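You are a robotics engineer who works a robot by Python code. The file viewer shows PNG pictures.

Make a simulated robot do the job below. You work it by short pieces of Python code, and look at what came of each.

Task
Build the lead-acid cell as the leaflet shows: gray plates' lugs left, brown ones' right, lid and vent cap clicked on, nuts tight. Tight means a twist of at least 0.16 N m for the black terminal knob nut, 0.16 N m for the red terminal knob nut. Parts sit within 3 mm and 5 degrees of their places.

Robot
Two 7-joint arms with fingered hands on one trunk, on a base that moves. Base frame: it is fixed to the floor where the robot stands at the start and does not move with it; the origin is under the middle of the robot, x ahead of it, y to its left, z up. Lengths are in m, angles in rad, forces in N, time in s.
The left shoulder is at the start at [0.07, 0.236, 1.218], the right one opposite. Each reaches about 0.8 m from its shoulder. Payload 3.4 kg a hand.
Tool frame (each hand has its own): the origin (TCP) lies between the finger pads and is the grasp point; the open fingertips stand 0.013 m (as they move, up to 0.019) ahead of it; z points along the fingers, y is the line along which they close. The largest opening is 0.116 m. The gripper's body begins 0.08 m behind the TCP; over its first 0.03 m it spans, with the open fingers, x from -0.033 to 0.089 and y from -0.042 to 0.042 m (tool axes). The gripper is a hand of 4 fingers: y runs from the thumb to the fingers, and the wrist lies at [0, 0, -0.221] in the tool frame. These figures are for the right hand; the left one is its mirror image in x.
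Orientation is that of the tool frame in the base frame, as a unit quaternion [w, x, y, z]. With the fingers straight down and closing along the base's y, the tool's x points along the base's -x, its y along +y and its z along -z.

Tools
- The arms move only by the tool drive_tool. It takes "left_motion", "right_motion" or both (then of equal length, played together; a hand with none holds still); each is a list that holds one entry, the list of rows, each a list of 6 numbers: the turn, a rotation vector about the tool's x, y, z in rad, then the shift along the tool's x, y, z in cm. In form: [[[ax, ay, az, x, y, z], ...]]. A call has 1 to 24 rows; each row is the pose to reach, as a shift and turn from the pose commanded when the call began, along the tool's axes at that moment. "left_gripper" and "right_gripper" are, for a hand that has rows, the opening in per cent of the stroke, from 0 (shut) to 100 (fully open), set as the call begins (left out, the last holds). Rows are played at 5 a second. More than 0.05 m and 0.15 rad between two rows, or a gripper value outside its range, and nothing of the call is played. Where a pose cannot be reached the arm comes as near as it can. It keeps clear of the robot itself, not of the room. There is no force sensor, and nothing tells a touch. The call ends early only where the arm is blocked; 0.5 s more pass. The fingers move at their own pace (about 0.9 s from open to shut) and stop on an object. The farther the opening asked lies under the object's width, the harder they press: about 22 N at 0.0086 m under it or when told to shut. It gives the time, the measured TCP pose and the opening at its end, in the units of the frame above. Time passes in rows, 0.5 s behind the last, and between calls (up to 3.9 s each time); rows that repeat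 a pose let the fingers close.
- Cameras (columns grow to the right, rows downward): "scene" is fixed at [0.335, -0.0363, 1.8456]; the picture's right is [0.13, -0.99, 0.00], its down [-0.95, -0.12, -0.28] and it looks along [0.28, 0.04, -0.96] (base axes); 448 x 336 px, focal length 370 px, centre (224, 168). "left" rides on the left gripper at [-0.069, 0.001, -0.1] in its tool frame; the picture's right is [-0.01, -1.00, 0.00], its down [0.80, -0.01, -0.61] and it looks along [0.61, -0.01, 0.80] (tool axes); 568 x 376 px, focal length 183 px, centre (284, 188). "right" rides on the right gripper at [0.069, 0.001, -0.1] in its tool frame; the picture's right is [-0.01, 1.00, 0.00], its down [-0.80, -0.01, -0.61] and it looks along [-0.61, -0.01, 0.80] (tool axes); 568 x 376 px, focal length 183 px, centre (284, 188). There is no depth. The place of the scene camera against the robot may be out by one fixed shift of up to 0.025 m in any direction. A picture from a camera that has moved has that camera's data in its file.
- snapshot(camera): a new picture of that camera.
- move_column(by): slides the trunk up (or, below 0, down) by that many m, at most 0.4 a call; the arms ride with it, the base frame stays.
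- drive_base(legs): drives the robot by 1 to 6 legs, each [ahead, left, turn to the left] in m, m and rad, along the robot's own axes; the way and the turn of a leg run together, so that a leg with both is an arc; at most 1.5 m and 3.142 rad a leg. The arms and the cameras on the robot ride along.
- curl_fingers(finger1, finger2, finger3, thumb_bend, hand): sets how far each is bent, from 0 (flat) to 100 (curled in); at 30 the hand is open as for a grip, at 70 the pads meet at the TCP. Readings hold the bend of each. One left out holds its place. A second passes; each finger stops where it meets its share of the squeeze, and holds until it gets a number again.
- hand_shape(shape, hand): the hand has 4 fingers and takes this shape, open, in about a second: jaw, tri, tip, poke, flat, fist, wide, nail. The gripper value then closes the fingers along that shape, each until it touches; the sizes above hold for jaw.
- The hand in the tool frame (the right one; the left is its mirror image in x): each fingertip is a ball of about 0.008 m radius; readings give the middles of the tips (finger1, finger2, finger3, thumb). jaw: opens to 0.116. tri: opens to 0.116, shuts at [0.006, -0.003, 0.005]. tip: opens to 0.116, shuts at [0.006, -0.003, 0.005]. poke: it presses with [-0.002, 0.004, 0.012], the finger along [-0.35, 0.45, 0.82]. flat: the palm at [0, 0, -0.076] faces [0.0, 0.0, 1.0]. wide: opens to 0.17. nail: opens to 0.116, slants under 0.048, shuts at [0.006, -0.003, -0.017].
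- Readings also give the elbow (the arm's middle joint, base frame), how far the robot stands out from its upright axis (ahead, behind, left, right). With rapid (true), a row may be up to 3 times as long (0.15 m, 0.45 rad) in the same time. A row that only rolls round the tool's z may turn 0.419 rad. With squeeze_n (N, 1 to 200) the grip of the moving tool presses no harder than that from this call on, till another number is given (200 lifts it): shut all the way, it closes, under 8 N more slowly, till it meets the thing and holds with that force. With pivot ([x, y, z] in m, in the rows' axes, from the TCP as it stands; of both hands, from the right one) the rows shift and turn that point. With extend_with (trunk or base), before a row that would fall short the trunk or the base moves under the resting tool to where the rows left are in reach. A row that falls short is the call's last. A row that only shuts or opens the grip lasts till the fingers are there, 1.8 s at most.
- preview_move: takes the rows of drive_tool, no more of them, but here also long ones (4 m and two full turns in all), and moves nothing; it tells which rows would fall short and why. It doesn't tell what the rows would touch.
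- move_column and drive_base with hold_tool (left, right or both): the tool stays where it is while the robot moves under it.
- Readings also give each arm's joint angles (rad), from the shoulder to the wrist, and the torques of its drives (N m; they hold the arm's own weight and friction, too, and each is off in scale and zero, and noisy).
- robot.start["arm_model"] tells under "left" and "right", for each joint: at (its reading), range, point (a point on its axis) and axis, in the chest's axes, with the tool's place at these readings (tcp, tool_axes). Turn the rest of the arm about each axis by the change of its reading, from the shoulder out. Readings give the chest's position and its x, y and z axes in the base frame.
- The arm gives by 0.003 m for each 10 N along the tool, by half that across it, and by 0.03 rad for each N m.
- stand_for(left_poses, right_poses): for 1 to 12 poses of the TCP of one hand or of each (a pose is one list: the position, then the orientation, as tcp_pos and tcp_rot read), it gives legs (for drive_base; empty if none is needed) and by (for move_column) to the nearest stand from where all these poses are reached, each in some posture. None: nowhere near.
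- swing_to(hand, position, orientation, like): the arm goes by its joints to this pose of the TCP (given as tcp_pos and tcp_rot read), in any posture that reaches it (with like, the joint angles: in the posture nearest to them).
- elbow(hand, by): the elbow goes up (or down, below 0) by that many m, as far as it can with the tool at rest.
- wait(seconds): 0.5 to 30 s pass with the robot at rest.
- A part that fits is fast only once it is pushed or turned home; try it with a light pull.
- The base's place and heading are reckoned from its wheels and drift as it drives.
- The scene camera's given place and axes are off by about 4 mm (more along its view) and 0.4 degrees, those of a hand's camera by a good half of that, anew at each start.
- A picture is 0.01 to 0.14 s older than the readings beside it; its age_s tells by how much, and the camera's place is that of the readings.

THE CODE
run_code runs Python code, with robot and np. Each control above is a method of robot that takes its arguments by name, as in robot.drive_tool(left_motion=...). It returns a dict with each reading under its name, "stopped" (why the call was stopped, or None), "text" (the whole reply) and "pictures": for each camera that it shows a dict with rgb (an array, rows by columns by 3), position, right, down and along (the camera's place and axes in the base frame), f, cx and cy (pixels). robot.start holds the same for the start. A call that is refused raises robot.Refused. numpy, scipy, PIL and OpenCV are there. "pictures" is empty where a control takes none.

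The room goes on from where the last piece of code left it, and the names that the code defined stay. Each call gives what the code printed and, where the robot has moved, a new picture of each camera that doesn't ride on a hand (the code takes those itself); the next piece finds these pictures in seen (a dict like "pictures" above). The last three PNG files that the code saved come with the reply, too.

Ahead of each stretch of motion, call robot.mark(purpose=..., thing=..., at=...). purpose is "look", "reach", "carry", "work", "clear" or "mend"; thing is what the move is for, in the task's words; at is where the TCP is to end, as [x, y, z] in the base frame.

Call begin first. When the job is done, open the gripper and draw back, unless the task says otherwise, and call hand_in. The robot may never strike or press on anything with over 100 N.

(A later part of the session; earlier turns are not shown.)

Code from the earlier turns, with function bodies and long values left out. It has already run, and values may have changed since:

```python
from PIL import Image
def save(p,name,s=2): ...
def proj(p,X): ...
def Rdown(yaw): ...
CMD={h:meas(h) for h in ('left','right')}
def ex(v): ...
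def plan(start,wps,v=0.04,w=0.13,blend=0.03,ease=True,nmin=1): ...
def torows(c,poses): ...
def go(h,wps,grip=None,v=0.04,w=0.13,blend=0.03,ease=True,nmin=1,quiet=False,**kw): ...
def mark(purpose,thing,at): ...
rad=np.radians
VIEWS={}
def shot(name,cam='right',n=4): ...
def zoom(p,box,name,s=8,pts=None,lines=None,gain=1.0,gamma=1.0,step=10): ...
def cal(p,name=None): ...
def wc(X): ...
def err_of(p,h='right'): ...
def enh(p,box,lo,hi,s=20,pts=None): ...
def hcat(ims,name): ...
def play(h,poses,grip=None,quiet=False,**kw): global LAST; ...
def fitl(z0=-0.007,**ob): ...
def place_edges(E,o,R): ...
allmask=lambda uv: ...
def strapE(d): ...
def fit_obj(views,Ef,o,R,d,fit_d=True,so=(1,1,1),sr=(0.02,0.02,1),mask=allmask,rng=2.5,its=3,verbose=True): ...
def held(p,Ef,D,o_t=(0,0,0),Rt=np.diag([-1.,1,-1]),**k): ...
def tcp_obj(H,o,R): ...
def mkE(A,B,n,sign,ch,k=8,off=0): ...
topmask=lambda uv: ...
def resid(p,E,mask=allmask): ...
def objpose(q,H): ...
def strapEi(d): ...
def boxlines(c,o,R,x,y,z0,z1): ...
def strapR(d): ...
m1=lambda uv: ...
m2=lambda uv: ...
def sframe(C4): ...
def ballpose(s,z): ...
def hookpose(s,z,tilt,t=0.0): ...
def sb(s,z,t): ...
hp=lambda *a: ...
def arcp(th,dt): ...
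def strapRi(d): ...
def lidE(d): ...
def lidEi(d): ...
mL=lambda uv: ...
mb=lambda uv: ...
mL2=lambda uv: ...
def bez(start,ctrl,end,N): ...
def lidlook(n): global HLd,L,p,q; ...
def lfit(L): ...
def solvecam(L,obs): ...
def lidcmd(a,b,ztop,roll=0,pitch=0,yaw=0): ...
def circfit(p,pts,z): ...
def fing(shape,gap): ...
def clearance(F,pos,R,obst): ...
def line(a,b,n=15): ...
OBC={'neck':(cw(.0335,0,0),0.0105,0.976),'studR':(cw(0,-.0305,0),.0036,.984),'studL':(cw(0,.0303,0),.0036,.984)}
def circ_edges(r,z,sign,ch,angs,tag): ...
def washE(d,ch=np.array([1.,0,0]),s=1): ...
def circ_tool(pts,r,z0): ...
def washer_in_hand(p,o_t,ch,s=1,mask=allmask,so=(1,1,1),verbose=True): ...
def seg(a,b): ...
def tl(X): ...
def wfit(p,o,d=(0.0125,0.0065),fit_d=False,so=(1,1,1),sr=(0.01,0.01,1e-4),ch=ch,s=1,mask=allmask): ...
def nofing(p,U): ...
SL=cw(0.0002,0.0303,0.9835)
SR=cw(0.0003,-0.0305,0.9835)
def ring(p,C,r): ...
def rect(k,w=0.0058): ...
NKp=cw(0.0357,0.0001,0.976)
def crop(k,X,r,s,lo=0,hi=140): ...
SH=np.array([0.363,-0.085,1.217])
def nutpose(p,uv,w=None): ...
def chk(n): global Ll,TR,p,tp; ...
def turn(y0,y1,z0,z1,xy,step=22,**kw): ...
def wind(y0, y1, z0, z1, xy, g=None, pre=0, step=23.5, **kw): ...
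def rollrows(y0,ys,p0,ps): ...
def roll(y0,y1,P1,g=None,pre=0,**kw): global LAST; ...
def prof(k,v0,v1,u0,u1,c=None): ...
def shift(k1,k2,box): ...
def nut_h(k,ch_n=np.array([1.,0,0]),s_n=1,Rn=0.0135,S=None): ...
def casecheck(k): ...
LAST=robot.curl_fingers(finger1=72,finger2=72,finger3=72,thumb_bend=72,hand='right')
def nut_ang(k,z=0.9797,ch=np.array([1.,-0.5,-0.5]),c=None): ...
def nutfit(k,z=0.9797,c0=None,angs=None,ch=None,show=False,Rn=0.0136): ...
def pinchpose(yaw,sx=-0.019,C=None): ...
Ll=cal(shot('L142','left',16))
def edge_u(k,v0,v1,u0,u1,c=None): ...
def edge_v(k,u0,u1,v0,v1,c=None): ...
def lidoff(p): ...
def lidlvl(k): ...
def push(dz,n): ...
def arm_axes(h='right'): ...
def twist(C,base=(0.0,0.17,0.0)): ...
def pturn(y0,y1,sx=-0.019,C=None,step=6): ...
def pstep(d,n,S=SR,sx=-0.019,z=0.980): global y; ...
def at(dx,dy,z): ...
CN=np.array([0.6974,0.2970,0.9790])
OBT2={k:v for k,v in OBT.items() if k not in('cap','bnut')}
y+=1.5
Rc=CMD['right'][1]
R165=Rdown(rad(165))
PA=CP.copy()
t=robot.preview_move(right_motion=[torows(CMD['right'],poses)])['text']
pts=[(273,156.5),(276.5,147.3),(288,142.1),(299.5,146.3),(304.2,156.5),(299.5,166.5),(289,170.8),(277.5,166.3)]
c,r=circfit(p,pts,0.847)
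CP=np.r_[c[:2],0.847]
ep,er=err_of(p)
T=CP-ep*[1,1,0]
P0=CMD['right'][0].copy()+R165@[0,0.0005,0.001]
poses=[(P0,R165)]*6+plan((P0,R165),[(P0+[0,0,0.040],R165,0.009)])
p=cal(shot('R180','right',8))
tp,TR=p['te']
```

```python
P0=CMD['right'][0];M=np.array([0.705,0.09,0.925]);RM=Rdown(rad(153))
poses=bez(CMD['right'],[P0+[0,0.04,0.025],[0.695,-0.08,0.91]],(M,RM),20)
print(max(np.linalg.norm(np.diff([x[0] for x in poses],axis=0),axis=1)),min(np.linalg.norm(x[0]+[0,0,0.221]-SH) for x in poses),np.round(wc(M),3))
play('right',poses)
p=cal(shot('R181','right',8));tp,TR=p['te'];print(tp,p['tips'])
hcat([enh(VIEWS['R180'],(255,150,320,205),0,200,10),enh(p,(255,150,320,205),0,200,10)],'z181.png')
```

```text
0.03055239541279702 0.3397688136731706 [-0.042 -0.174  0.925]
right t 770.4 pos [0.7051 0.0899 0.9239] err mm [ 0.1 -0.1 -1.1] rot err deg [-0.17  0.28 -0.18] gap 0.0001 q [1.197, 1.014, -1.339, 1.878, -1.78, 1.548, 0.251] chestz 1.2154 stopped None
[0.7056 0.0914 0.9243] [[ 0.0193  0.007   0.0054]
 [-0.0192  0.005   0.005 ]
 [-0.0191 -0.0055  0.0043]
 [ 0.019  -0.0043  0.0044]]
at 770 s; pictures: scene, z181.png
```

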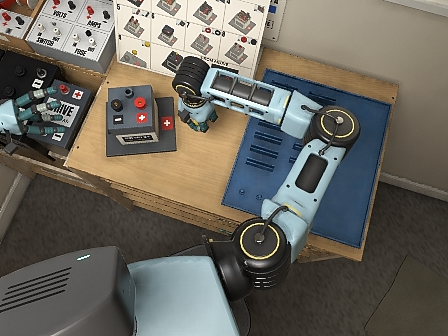

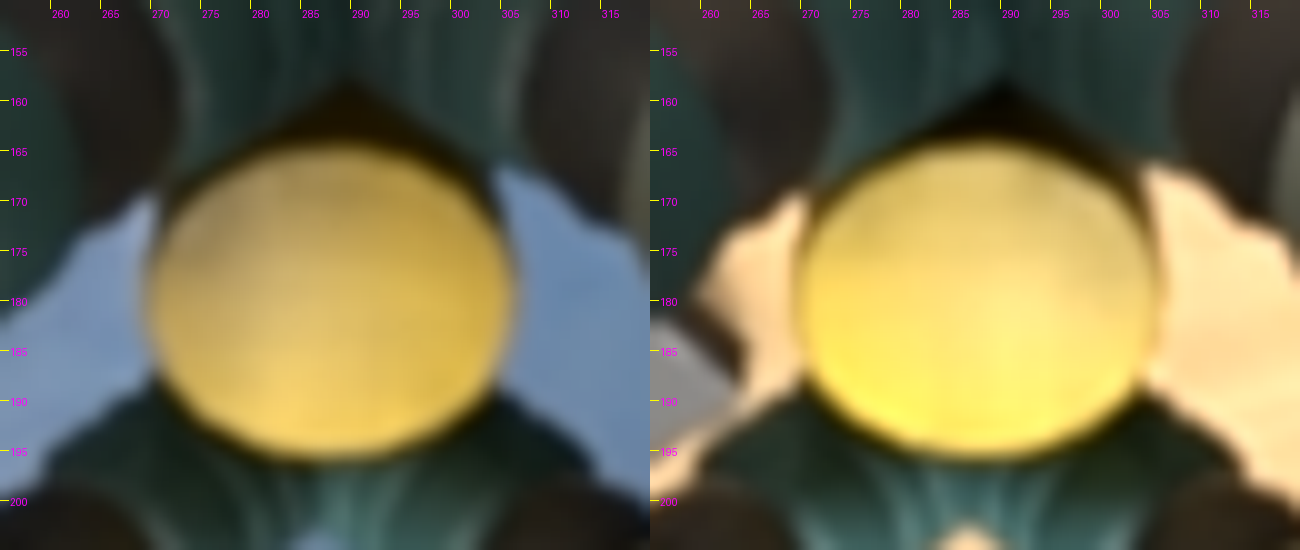

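```python
import inspect
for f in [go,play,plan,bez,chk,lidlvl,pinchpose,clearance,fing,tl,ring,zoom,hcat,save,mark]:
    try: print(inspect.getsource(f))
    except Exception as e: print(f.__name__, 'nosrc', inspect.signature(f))
print(CMD, NKp, CN)
print({k:(type(v)) for k,v in OBC.items()} if isinstance(OBC,dict) else type(OBC))
chk(900)
save(TR if isinstance(TR,np.ndarray) else p['rgb'],'cap_a.png') if False else None
print(type(p),type(tp),type(TR),type(Ll))
```

```text
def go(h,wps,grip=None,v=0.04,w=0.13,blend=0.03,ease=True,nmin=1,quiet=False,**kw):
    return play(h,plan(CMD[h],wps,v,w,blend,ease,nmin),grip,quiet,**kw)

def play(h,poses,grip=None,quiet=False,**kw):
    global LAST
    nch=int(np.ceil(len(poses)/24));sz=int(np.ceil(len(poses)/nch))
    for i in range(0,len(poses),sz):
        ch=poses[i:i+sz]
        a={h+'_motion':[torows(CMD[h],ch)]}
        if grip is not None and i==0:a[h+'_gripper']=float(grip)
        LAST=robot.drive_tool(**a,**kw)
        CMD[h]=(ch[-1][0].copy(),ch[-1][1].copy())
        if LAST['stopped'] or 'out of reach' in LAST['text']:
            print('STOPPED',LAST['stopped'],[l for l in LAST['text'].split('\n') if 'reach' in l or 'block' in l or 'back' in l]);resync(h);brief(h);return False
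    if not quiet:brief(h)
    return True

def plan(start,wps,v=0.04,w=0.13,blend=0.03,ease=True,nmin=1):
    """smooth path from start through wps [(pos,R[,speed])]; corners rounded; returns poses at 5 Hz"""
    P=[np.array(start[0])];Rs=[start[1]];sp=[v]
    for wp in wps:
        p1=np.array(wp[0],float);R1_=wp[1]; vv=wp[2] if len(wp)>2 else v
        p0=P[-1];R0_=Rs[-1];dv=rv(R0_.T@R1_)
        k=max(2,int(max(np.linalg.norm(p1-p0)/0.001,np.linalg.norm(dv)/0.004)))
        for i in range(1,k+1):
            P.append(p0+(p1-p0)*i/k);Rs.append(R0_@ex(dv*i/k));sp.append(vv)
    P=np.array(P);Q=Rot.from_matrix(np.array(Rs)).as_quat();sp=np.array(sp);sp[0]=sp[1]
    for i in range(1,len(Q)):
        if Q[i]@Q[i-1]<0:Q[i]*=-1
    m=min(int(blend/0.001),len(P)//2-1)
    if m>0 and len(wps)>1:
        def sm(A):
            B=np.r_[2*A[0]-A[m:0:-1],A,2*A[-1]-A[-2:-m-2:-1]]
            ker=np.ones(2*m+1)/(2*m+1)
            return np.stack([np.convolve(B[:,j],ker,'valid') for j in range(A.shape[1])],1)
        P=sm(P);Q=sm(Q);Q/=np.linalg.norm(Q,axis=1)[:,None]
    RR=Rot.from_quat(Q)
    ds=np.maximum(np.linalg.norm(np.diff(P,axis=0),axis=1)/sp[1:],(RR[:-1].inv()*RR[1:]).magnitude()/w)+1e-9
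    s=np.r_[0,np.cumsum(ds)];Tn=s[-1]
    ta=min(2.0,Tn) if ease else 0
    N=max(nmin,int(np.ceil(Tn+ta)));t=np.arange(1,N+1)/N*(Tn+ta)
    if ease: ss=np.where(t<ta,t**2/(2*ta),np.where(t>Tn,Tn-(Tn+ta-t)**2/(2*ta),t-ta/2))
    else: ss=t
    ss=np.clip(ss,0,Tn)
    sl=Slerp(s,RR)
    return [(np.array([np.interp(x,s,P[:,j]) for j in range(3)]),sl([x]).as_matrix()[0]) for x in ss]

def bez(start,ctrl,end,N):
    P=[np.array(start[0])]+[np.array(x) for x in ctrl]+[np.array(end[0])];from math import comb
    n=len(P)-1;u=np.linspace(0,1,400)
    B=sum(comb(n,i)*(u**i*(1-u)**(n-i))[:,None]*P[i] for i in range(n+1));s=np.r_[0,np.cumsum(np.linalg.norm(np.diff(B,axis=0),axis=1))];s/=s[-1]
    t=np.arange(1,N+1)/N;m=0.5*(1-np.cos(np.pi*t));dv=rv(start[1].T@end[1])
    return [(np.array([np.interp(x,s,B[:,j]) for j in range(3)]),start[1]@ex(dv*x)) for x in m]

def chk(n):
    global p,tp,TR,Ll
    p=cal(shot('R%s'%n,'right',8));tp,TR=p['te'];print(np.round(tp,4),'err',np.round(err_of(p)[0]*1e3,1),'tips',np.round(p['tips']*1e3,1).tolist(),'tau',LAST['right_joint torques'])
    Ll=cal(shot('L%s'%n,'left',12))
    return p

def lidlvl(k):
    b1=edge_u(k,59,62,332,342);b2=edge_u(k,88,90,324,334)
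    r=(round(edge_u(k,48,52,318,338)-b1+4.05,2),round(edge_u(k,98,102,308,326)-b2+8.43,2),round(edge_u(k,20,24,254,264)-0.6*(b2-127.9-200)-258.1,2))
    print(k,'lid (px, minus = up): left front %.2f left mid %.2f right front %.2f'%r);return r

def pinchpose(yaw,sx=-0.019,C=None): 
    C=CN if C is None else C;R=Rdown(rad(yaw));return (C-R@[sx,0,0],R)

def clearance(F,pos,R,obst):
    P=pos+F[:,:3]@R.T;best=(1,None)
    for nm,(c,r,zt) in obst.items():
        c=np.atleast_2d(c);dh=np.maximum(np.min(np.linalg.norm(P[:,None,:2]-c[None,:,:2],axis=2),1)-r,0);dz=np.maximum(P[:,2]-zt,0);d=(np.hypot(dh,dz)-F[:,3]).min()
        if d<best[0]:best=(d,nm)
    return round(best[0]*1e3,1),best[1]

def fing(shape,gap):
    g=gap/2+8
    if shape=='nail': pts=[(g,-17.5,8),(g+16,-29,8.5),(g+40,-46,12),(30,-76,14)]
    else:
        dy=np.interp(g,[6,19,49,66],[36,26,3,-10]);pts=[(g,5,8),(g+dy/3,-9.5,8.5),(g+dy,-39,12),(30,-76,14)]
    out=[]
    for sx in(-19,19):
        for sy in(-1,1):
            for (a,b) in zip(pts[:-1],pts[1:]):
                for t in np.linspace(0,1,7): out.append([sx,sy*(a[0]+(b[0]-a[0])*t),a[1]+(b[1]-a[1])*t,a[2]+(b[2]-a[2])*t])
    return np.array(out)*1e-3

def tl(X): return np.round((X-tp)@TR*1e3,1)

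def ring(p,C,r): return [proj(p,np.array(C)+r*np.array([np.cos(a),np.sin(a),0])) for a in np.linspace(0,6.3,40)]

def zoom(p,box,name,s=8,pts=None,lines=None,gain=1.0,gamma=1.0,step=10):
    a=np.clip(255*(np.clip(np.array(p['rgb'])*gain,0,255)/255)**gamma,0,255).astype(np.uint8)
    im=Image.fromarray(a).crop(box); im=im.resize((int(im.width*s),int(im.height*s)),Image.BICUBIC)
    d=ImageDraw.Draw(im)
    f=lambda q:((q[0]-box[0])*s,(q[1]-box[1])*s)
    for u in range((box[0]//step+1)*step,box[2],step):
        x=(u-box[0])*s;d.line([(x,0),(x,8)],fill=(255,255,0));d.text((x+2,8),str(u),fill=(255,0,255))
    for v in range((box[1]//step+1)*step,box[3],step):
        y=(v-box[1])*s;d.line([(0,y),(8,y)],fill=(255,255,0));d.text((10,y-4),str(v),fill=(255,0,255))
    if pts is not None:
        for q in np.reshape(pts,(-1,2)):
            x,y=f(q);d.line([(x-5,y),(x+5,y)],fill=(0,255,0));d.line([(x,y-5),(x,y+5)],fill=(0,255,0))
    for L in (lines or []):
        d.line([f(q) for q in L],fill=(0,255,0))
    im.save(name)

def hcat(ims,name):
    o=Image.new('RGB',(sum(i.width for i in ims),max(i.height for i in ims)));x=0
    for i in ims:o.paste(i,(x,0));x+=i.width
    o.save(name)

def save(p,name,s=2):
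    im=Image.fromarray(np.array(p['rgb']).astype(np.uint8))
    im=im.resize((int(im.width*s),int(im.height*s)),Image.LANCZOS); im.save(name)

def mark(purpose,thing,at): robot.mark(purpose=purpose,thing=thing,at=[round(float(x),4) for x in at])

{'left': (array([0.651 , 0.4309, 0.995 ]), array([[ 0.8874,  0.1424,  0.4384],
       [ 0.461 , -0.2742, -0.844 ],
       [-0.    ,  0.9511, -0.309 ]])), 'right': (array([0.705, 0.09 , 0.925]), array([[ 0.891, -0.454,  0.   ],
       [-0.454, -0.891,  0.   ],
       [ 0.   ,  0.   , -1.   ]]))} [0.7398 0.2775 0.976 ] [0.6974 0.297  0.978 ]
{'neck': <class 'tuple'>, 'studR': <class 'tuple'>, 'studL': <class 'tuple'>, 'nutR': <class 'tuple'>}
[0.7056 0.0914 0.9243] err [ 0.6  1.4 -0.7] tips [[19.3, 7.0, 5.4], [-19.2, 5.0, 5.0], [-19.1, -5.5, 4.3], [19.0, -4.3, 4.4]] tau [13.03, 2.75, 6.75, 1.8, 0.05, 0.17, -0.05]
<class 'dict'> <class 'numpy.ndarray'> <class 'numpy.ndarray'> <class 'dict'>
at 770 s; pictures: none, as the robot has not moved
```

```python
save(p,'cap_r900.png',2); save(Ll,'cap_l900.png',2)
sc=shot('S900','scene',4); save(sc,'cap_s900.png',2)
print(OBC)
print(SR,SL, LAST['right_opening'] if 'right_opening' in LAST else [k for k in LAST.keys()])
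for yaw in [140,144,148,152,156]:
    print(yaw,[clearance(fing('jaw',g),np.r_[NKp[:2],0.9835],Rdown(rad(yaw)),{k:v for k,v in OBC.items() if k!='neck'}) for g in (0,10,24,30)])
```

```text
{'neck': (array([0.7398, 0.2775]), 0.012, 0.976), 'studR': (array([0.7122, 0.2394, 0.    ]), 0.0036, 0.984), 'studL': (array([0.6981, 0.2986, 0.    ]), 0.0036, 0.984), 'nutR': (array([0.7125, 0.2395]), 0.0145, 0.9835)}
[0.7125 0.2395 0.9835] [0.6982 0.2986 0.9835] ['stopped', 'text', 'time_s', 'left_tcp_pos', 'left_tcp_rot', 'left_finger_gap', 'left_shape', 'left_bend', 'left_fingertips', 'left_joint angles', 'left_joint torques', 'left_elbow', 'right_tcp_pos', 'right_tcp_rot', 'right_finger_gap', 'right_shape', 'right_bend', 'right_fingertips', 'right_joint angles', 'right_joint torques', 'right_elbow', "right joints allow a turn about the tool's z of", 'trunk travel left (down, up)', 'robot x, y, heading', 'stands out', 'chest position', 'chest axes', 'pictures']
140 [(np.float64(10.7), 'nutR'), (np.float64(8.1), 'nutR'), (np.float64(4.2), 'nutR'), (np.float64(2.4), 'nutR')]
144 [(np.float64(12.1), 'nutR'), (np.float64(9.8), 'nutR'), (np.float64(6.2), 'nutR'), (np.float64(4.5), 'nutR')]
148 [(np.float64(10.9), 'nutR'), (np.float64(8.3), 'nutR'), (np.float64(4.5), 'nutR'), (np.float64(2.7), 'nutR')]
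152 [(np.float64(9.5), 'nutR'), (np.float64(6.7), 'nutR'), (np.float64(2.6), 'nutR'), (np.float64(0.7), 'nutR')]
156 [(np.float64(8.0), 'nutR'), (np.float64(5.2), 'nutR'), (np.float64(0.8), 'nutR'), (np.float64(-1.1), 'nutR')]
at 770 s; pictures: cap_r900.png, cap_l900.png, cap_s900.png
```

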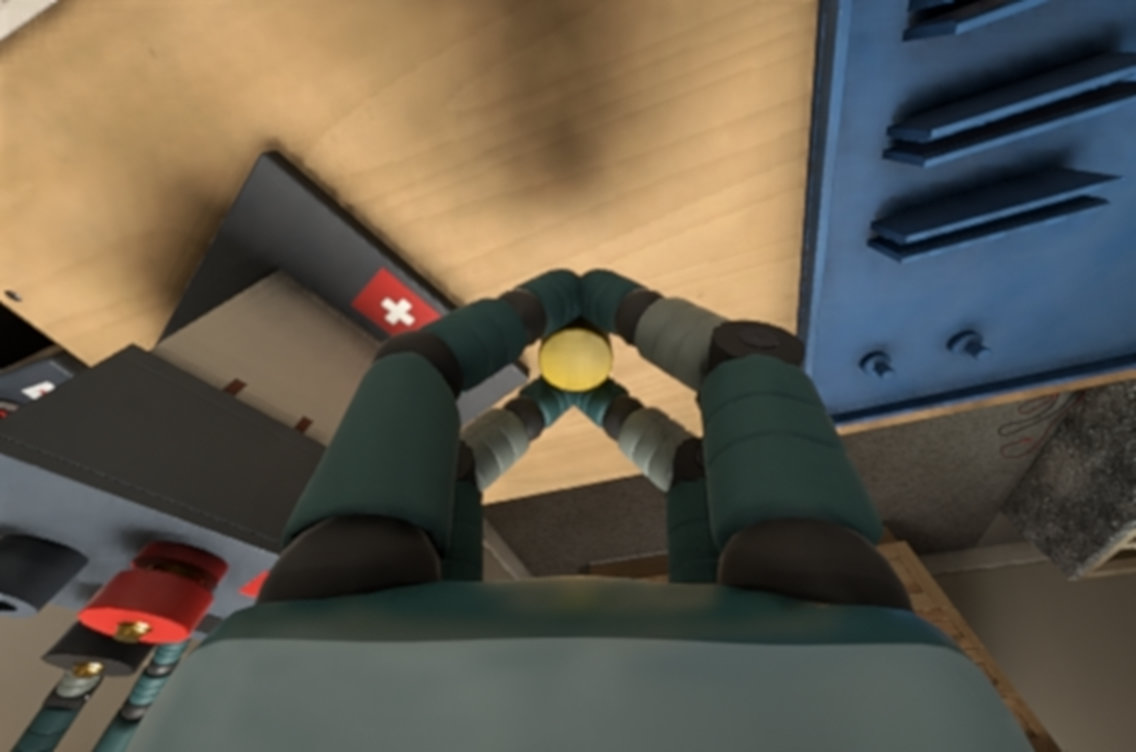

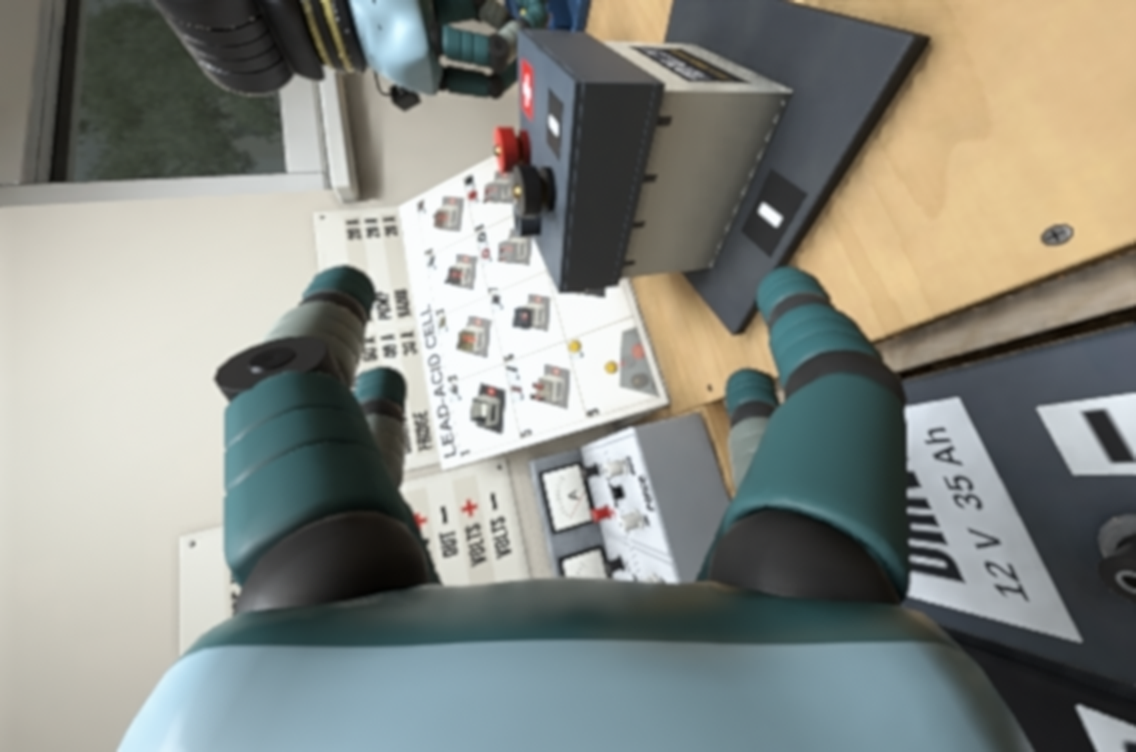

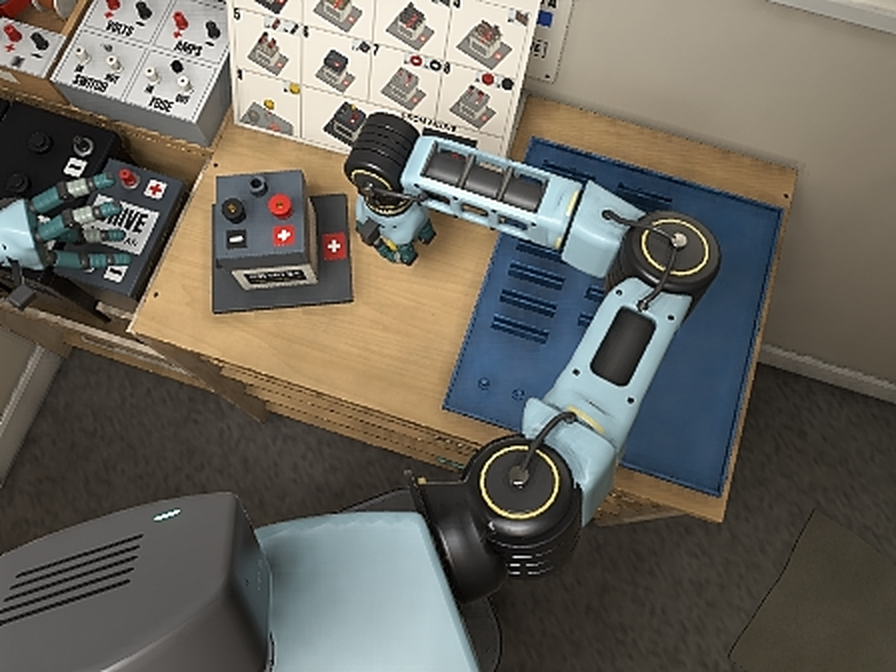

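```python
OB2={'nutR':(SR[:2],0.0145,0.9805),'nutL':(SL[:2],0.0145,0.9805),'studR':(SR[:2],0.0036,0.984),'studL':(SL[:2],0.0036,0.984)}
for yaw in [136,140,144,148,152,156]:
    print(yaw,[clearance(fing('jaw',g),np.r_[NKp[:2],0.9835],Rdown(rad(yaw)),OB2) for g in (0,10,24,30)])
R148=Rdown(rad(146))
st=CMD['right']
endp=np.r_[NKp[:2]-[0.0005,0.001],1.000]
pth=bez(st,[[0.712,0.10,1.03],[0.735,0.19,1.04],[0.7393,0.2765,1.045]],(endp,R148),20)
for q,R_ in pth: print(np.round(q,4),np.round(wc(q),3)[:2], clearance(fing('jaw',0),q,R_,OB2))
r=robot.preview_move(right_motion=[torows(st,pth)]);print(r['text'][:600])
```

```text
136 [(np.float64(3.3), 'nutL'), (np.float64(3.0), 'nutL'), (np.float64(3.7), 'nutR'), (np.float64(1.8), 'nutR')]
140 [(np.float64(3.8), 'nutL'), (np.float64(4.0), 'nutL'), (np.float64(5.5), 'nutL'), (np.float64(3.6), 'nutR')]
144 [(np.float64(4.5), 'nutL'), (np.float64(5.1), 'nutL'), (np.float64(7.3), 'nutL'), (np.float64(5.7), 'nutR')]
148 [(np.float64(5.2), 'nutL'), (np.float64(6.3), 'nutL'), (np.float64(5.8), 'nutR'), (np.float64(3.9), 'nutR')]
152 [(np.float64(6.0), 'nutL'), (np.float64(7.7), 'nutL'), (np.float64(4.0), 'nutR'), (np.float64(2.0), 'nutR')]
156 [(np.float64(5.6), 'nutL'), (np.float64(6.9), 'nutR'), (np.float64(2.3), 'nutR'), (np.float64(0.2), 'nutR')]
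[0.7051 0.0902 0.9266] [-0.042 -0.174] (np.float64(76.5), 'nutR')
[0.7055 0.0907 0.9314] [-0.041 -0.174] (np.float64(75.9), 'nutR')
[0.7061 0.092  0.9391] [-0.04  -0.172] (np.float64(74.6), 'nutR')
[0.7071 0.0944 0.9495] [-0.039 -0.17 ] (np.float64(72.6), 'nutR')
[0.7087 0.0986 0.962 ] [-0.036 -0.167] (np.float64(70.6), 'nutR')
[0.7108 0.1054 0.9759] [-0.032 -0.161] (np.float64(68.9), 'nutR')
[0.7137 0.1155 0.99  ] [-0.027 -0.151] (np.float64(67.8), 'nutR')
[0.717  0.1289 1.003 ] [-0.021 -0.139] (np.float64(65.7), 'nutR')
[0.7207 0.1452 1.0138] [-0.014 -0.124] (np.float64(59.9), 'nutR')
[0.7243 0.1635 1.0222] [-0.006 -0.107] (np.float64(50.0), 'nutR')
[0.7278 0.1829 1.0279] [ 0.002 -0.089] (np.float64(41.5), 'nutR')
[0.7309 0.2023 1.0312] [ 0.01  -0.071] (np.float64(37.8), 'studR')
[0.7336 0.2211 1.0321] [ 0.017 -0.053] (np.float64(35.5), 'studR')
[0.7358 0.2384 1.0308] [ 0.023 -0.037] (np.float64(33.8), 'studR')
[0.7374 0.2535 1.0272] [ 0.028 -0.023] (np.float64(32.9), 'studR')
[0.7385 0.2653 1.0212] [ 0.032 -0.011] (np.float64(31.0), 'nutR')
[0.7391 0.2727 1.0136] [ 0.034 -0.004] (np.float64(24.1), 'nutL')
[0.7393 0.2758 1.0064] [ 0.035 -0.001] (np.float64(16.9), 'nutL')
[0.7393 0.2765 1.0016] [ 0.035 -0.001] (np.float64(12.8), 'nutL')
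[0.7393 0.2765 1.    ] [ 0.035 -0.001] (np.float64(11.5), 'nutL')
every row is in reach
right fingertips at the last pose, as now bent (base frame): [[0.751, 0.261, 0.994], [0.721, 0.284, 0.994], [0.727, 0.293, 0.995], [0.758, 0.27, 0.995]]
at 770 s; pictures: scene
```

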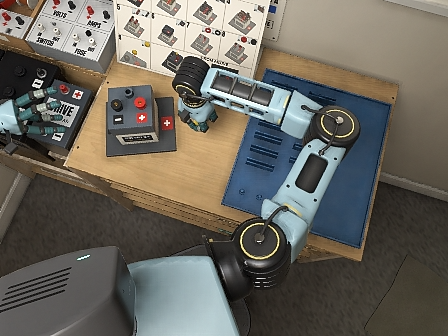

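```python
R148=Rdown(rad(149))
pth=bez(st,[[0.712,0.10,1.03],[0.735,0.19,1.04],[0.7393,0.2765,1.045]],(endp,R148),22)
mark('carry','vent cap',np.r_[NKp[:2],0.9835])
play('right',pth,squeeze_n=7)
chk(901)
zoom(p,(224,120,344,240),'cap_r901.png',7,lines=[ring(p,NKp,0.012),ring(p,NKp,0.007)],gamma=0.7)
zoom(Ll,(205,50,300,150),'cap_l901.png',9,gamma=0.7,lines=[ring(Ll,NKp,0.012)])
save(p,'cap_r901f.png',2)
print(tl(NKp)); lidlvl('L901')
```

```text
right t 775.9 pos [0.74   0.2774 1.0002] err mm [0.7 0.9 0.2] rot err deg [-0.08  0.14 -0.21] gap 0.0001 q [1.443, 0.314, -1.326, 1.129, -1.77, 1.702, 0.267] chestz 1.2156 stopped None
[0.7406 0.278  0.9999] err [ 1.3  1.5 -0.1] tips [[19.3, 7.0, 5.4], [-19.2, 5.0, 5.0], [-19.1, -5.5, 4.3], [19.0, -4.3, 4.4]] tau [18.57, 0.51, 5.97, 1.74, 0.03, 0.2, 0.0]
[-0.4  0.8 23.9]
L901 lid (px, minus = up): left front -0.06 left mid 0.03 right front 0.18
at 776 s; pictures: scene, cap_r901.png, cap_l901.png, cap_r901f.png
```

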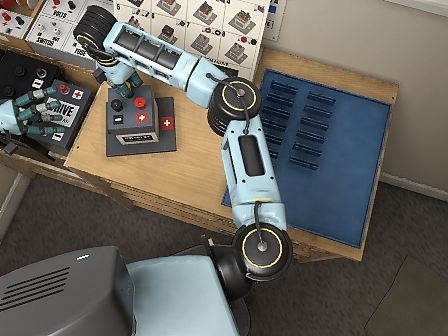

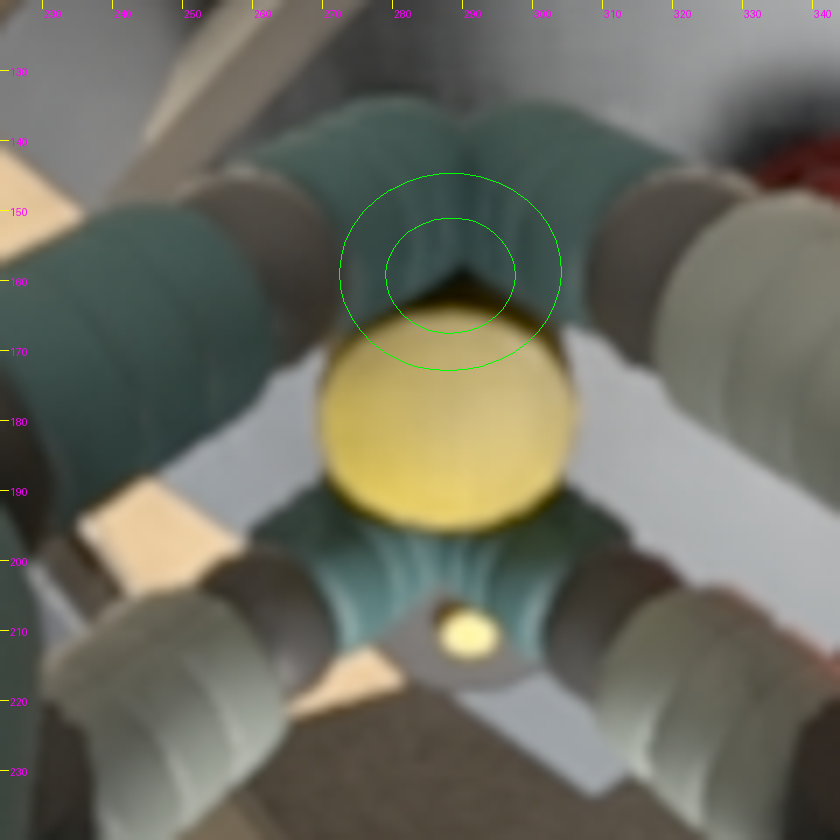

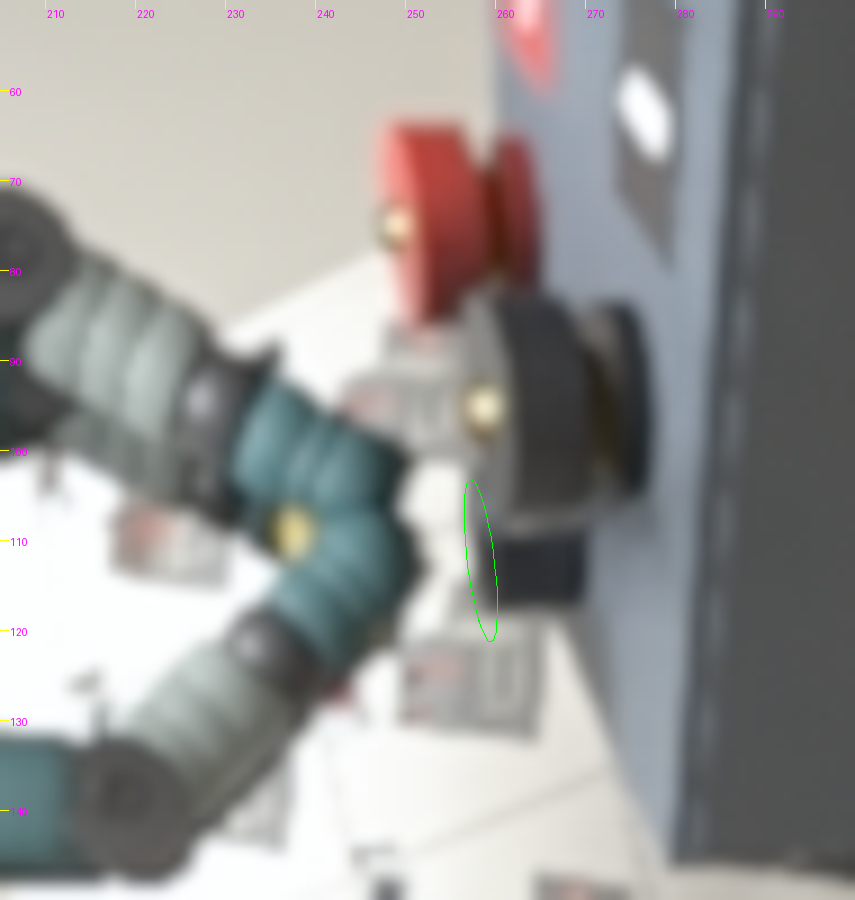

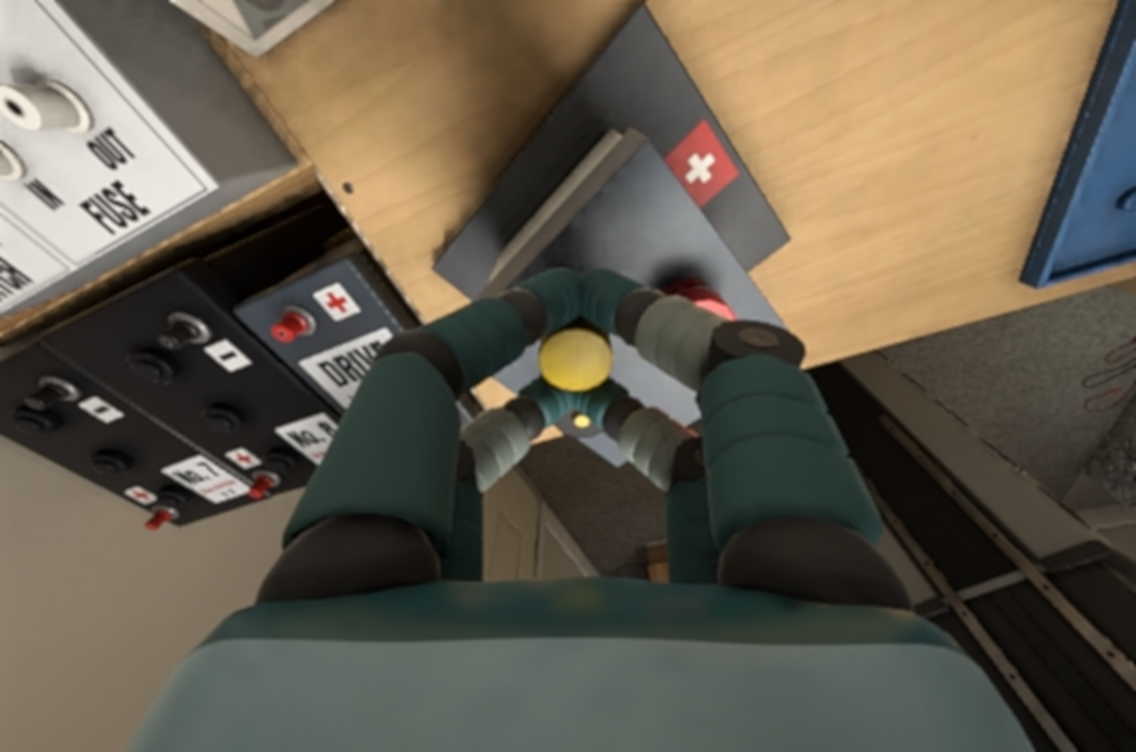

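```python
tipsW=tp+p['tips']@TR.T
print('SL',proj(Ll,SL),'SR',proj(Ll,SR),'NK',proj(Ll,NKp))
print([np.round(proj(Ll,t),1) for t in tipsW])
def sph(pp,C,r):
    d=C-np.array(pp['position']);d/=np.linalg.norm(d);a=np.cross(d,[0,0,1]);a/=np.linalg.norm(a);b=np.cross(d,a)
    return [proj(pp,C+r*(np.cos(t)*a+np.sin(t)*b)) for t in np.linspace(0,6.3,40)]
capC=lambda z:tp+TR@np.array([0,0.0004,z])
L=[ring(Ll,np.r_[SL[:2],0.980],0.0145),ring(Ll,np.r_[SR[:2],0.980],0.0145),ring(Ll,NKp,0.012),ring(Ll,np.r_[NKp[:2],0.960],0.012)]+[sph(Ll,t,0.008) for t in tipsW]+[ring(Ll,capC(-0.0046),0.012),ring(Ll,capC(0.0074),0.012)]
zoom(Ll,(215,55,290,135),'cap_l901b.png',11,gamma=0.7,lines=L,pts=[proj(Ll,SL),proj(Ll,SR)])
print('R cam SL',proj(p,SL))
zoom(p,(264,180,384,240),'cap_r901b.png',8,gamma=0.7,pts=[proj(p,SL),proj(p,SR)],lines=[ring(p,np.r_[SL[:2],0.980],0.0145),ring(p,capC(-0.0046),0.012)])
```

```text
SL [256.8637  97.6888] SR [247.3354  77.0541] NK [258.3841 112.48  ]
[array([243.9, 113.4]), array([245.5, 105.9]), array([246.5, 114.3]), array([244.6, 121.1])]
R cam SL [292.057  210.6992]
at 776 s; pictures: cap_l901b.png, cap_r901b.png
```

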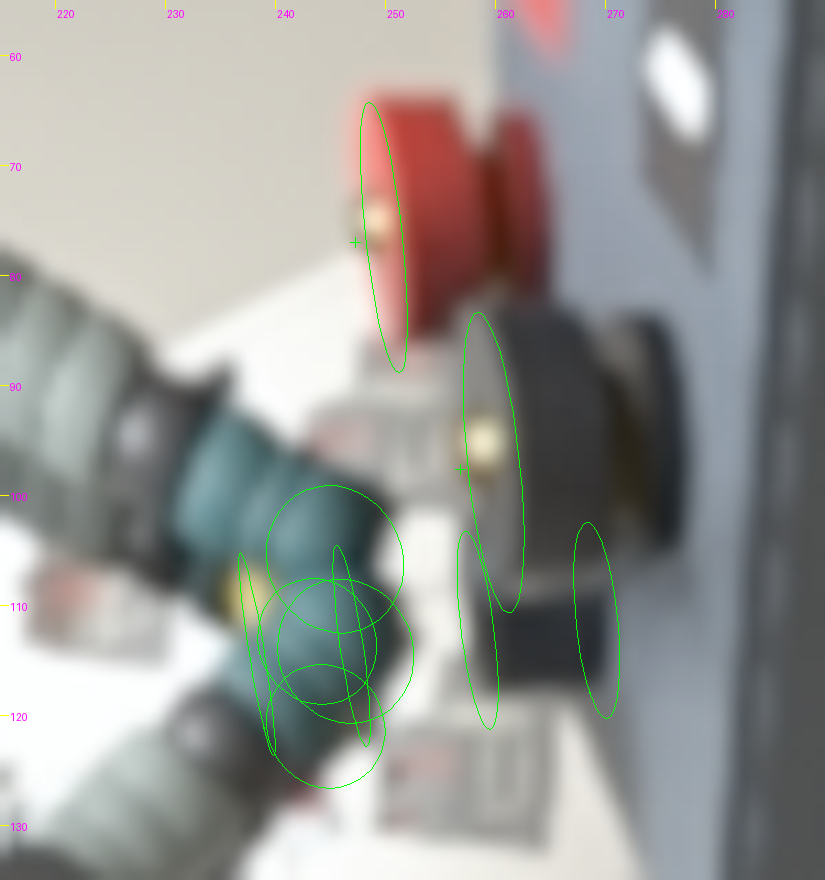

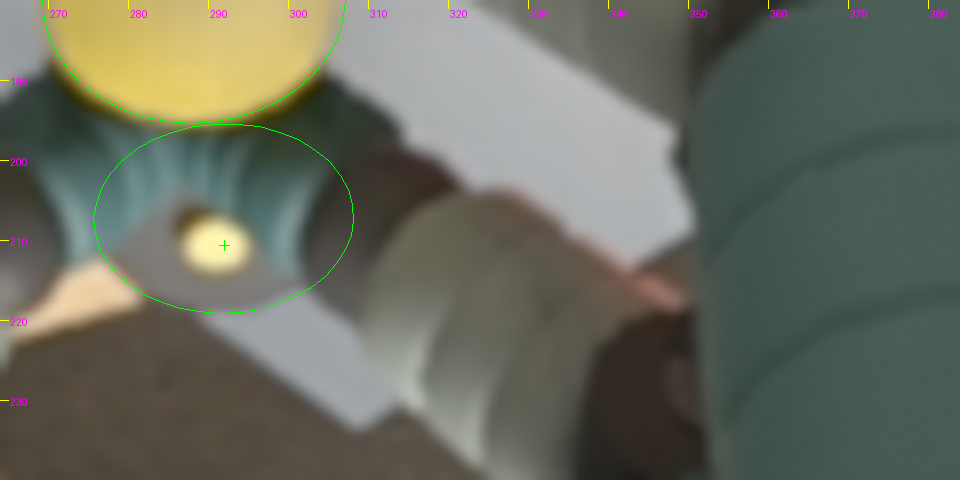

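```python
def capfit(pp):
    a=np.array(pp['rgb']).astype(float)
    y=(a[...,0]+a[...,1])/2-a[...,2]
    import cv2
    sub=y[140:215,255:325]; big=cv2.resize(sub,None,fx=8,fy=8,interpolation=cv2.INTER_CUBIC)
    m=(big>35).astype(np.uint8); n,lab,stt,cen=cv2.connectedComponentsWithStats(m); k=1+np.argmax(stt[1:,4])
    x,y0,w,h,_=stt[k]; return np.round([255+x/8,255+(x+w)/8,140+y0/8,140+(y0+h)/8],2)
print(capfit(p))
mark('carry','vent cap',np.r_[NKp[:2],0.9835])
tgt=np.array([0.7392,0.2767,0.9860])
go('right',[(tgt,R148)],v=0.003,squeeze_n=7)
chk(902);print(capfit(p),tl(NKp))
zoom(p,(224,120,344,240),'cap_r902.png',7,gamma=0.7)
zoom(Ll,(215,55,290,135),'cap_l902.png',11,gamma=0.7)
lidlvl('L902')
```

```text
[269.25 306.75 163.88 196.38]
right t 777.9 pos [0.7387 0.2777 0.9865] err mm [-0.5  1.   0.5] rot err deg [-0.08  0.14 -0.21] gap 0.0001 q [1.422, 0.318, -1.337, 1.129, -1.778, 1.677, 0.264] chestz 1.2159 stopped None
[0.7397 0.2775 0.9863] err [0.5 0.8 0.3] tips [[19.9, 8.3, 4.2], [-19.3, 6.0, 5.6], [-19.1, -5.5, 4.3], [19.4, -3.5, 5.2]] tau [18.63, 1.51, 5.67, 0.35, -0.66, 0.17, -0.01]
[270.   308.5  171.25 200.25] [ 0.1 -0.1 10.3]
L902 lid (px, minus = up): left front 0.10 left mid 0.04 right front 0.18
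at 778 s; pictures: scene, cap_r902.png, cap_l902.png
```

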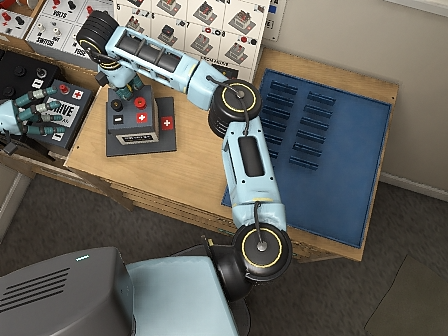

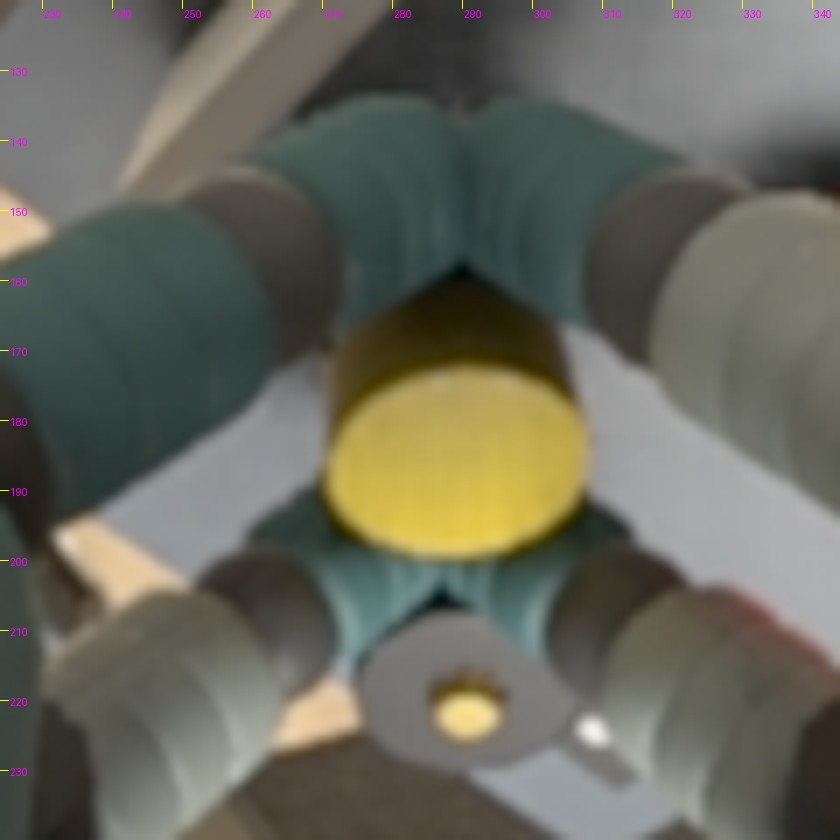

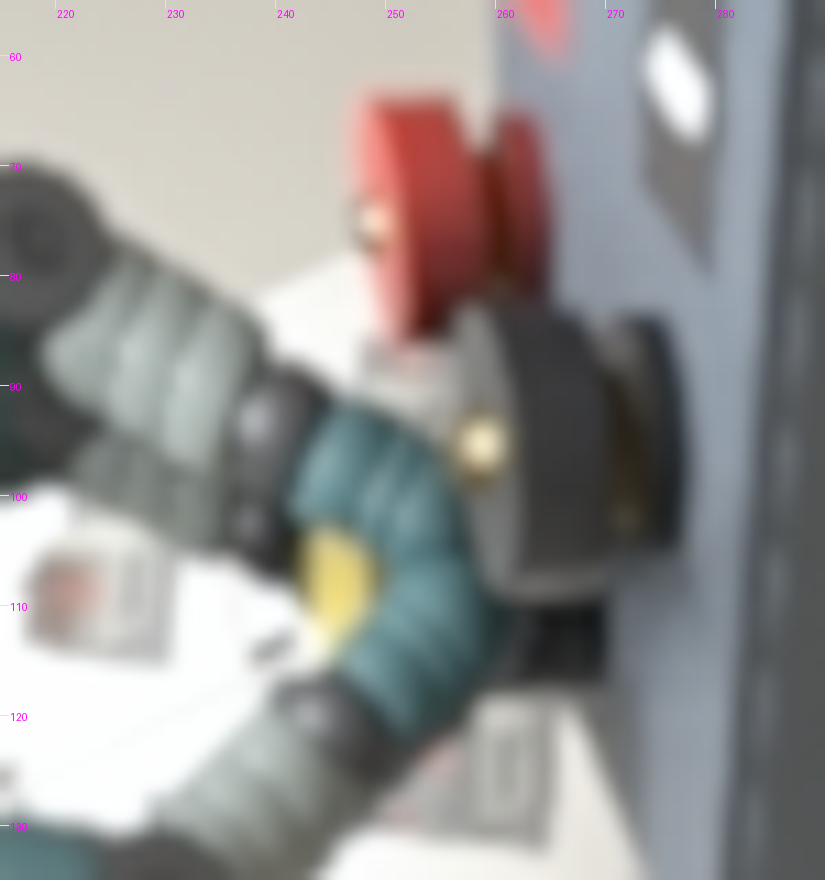

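```python
from scipy.ndimage import map_coordinates, gaussian_filter
from scipy.optimize import least_squares
def capedge(pp,c0,r0=(12,24)):
    a=np.array(pp['rgb']).astype(float); y=(a[...,0]+a[...,1])/2-a[...,2]*0.7
    pts=[]
    for t in np.linspace(0,2*np.pi,72,endpoint=False):
        rr=np.arange(r0[0],r0[1],0.1); u=c0[0]+rr*np.cos(t); v=c0[1]+rr*np.sin(t)
        s=map_coordinates(y,[v-0.5,u-0.5],order=3); g=np.gradient(s); k=np.argmin(g); pts.append((u[k],v[k]))
    return np.array(pts)
def cappose(pp,pts,x0,rad_=0.012,fixtilt=False):
    tp_,TR_=pp['te']
    def model(x):
        C=x[:3]*1e-3; Rm=ex(np.array([x[3],x[4],0])) if not fixtilt else np.eye(3)
        return np.array([proj(pp,tp_+TR_@(C+Rm@np.array([rad_*np.cos(a),rad_*np.sin(a),0]))) for a in np.linspace(0,2*np.pi,240)])
    def res(x):
        M=model(x); A=M[:-1];B=M[1:];d=B-A
        out=[]
        for q in pts:
            t=np.clip(((q-A)*d).sum(1)/(d*d).sum(1),0,1);P_=A+t[:,None]*d;dd=np.linalg.norm(P_-q,axis=1);k=dd.argmin()
            out.append(dd[k]*np.sign(np.cross(d[k],q-A[k])))
        return np.array(out)
    s=least_squares(res,x0,loss='soft_l1',f_scale=0.3,x_scale=[1,1,1,.05,.05],diff_step=None)
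    return s.x,np.std(res(s.x)),model(s.x)
p902=p
p901=cal(PICS['R901']) if 'PICS' in globals() else None
e=capedge(p,(289,186),(10,23)); x,sd,M=cappose(p,e,np.array([0,0,-7,0.01,0.15])); print(np.round(x[:3],1),np.round(np.degrees(x[3:]),1),sd)
x2,sd,M2=cappose(p,e,np.array([0,0,-7,0.01,-0.15])); print(np.round(x2[:3],1),np.round(np.degrees(x2[3:]),1),sd)
Rm=ex(np.array([x[3],x[4],0]))
for d in (0,12,16,20): print(d,np.round(x[:3]+Rm@[0,0,d],1))
print('neck',tl(NKp))
zoom(p,(254,145,324,215),'cap_r902b.png',12,gamma=0.6,lines=[M],pts=None)
```

```text
[-4.   1.3 -5.8] [4.8 7.2] 0.22011246771561555
[-4.   1.3 -5.8] [4.8 7.2] 0.22011246897004935
0 [-4.   1.3 -5.8]
12 [-2.5  0.4  6.1]
16 [-2.  0. 10.]
20 [-1.5 -0.3 14. ]
neck [ 0.1 -0.1 10.3]
at 778 s; pictures: cap_r902b.png
```

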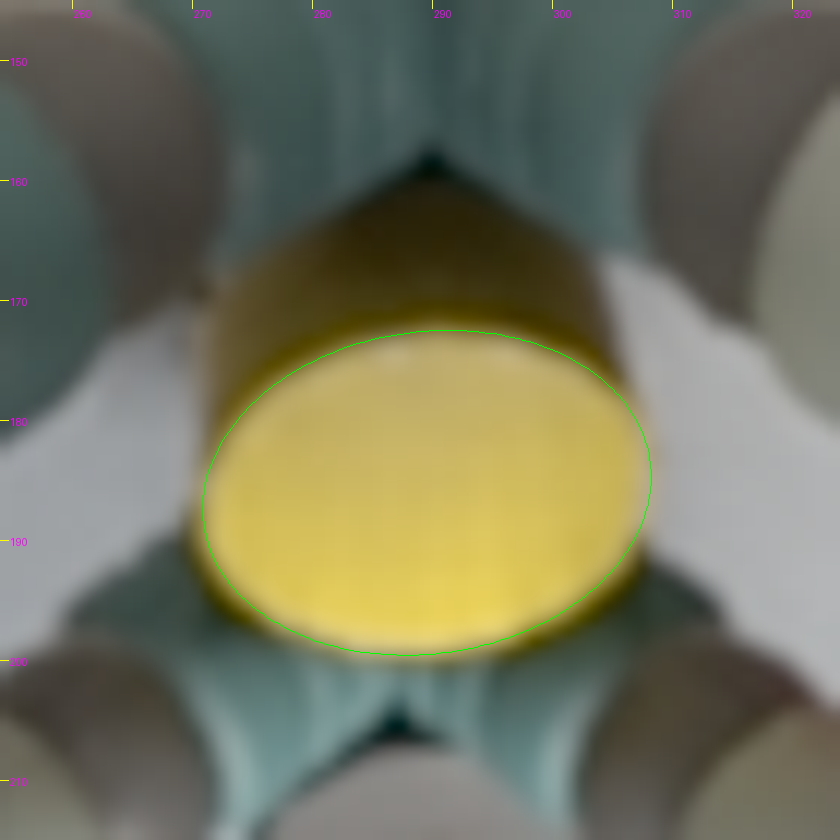

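```python
p901=cal(VIEWS['R901']);p900=cal(VIEWS['R900'])
for pp,c0 in((p900,(288,180)),(p901,(288,180)),(p902,(289,186))):
    e=capedge(pp,c0,(10,23))
    for rr in (0.012,0.0116,0.0113):
        x,sd,M=cappose(pp,e,np.array([0,0,-5,0.01,0.05]),rr); Rm=ex(np.array([x[3],x[4],0]))
        print(rr,np.round(x[:3],1),np.round(np.degrees(x[3:]),1),round(sd,2),'bottom',np.round(x[:3]+Rm@[0,0,12],1),'plug',np.round(x[:3]+Rm@[0,0,20],1))
    print()
a=Image.open('cap_l901b.png')
zoom(cal(VIEWS['L901']),(225,85,275,130),'t1.png',12,gamma=0.6);zoom(cal(VIEWS['L902']),(225,85,275,130),'t2.png',12,gamma=0.6)
hcat([Image.open('t1.png'),Image.open('t2.png')],'cap_l902c.png')
sc=shot('S902','scene',12); zoom(sc,(100,65,160,125),'cap_s902.png',13,gamma=0.7)
```

```text
0.012 [-4.5  0.2  1.9] [ 0.4 -8.1] 1.2 bottom [-6.2  0.1 13.8] plug [-7.3  0.  21.7]
0.0116 [-2.1  0.1 -1.5] [ 0.4 -8.1] 1.2 bottom [-3.8  0.  10.4] plug [-5.  -0.  18.3]
0.0113 [-0.4  0.1 -4. ] [ 0.4 -8.1] 1.2 bottom [-2.1  0.   7.9] plug [-3.2 -0.  15.8]

0.012 [-3.   0.3 -0.4] [ 0.3 -5.2] 0.23 bottom [-4.1  0.2 11.6] plug [-4.8  0.2 19.6]
0.0116 [-0.6  0.2 -3.7] [ 0.3 -5.2] 0.23 bottom [-1.7  0.2  8.3] plug [-2.5  0.1 16.2]
0.0113 [ 1.1  0.2 -6.2] [ 0.3 -5.2] 0.23 bottom [0.  0.1 5.8] plug [-0.7  0.1 13.8]

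0.012 [-4.   1.3 -5.8] [4.8 7.2] 0.22 bottom [-2.5  0.4  6.1] plug [-1.5 -0.3 14. ]
0.0116 [-1.7  1.3 -8.9] [4.8 7.2] 0.22 bottom [-0.2  0.3  2.9] plug [ 0.8 -0.4 10.8]
0.0113 [  0.1   1.2 -11.3] [4.8 7.2] 0.22 bottom [1.6 0.2 0.6] plug [ 2.6 -0.5  8.5]
at 778 s; pictures: t2.png, cap_l902c.png, cap_s902.png
```

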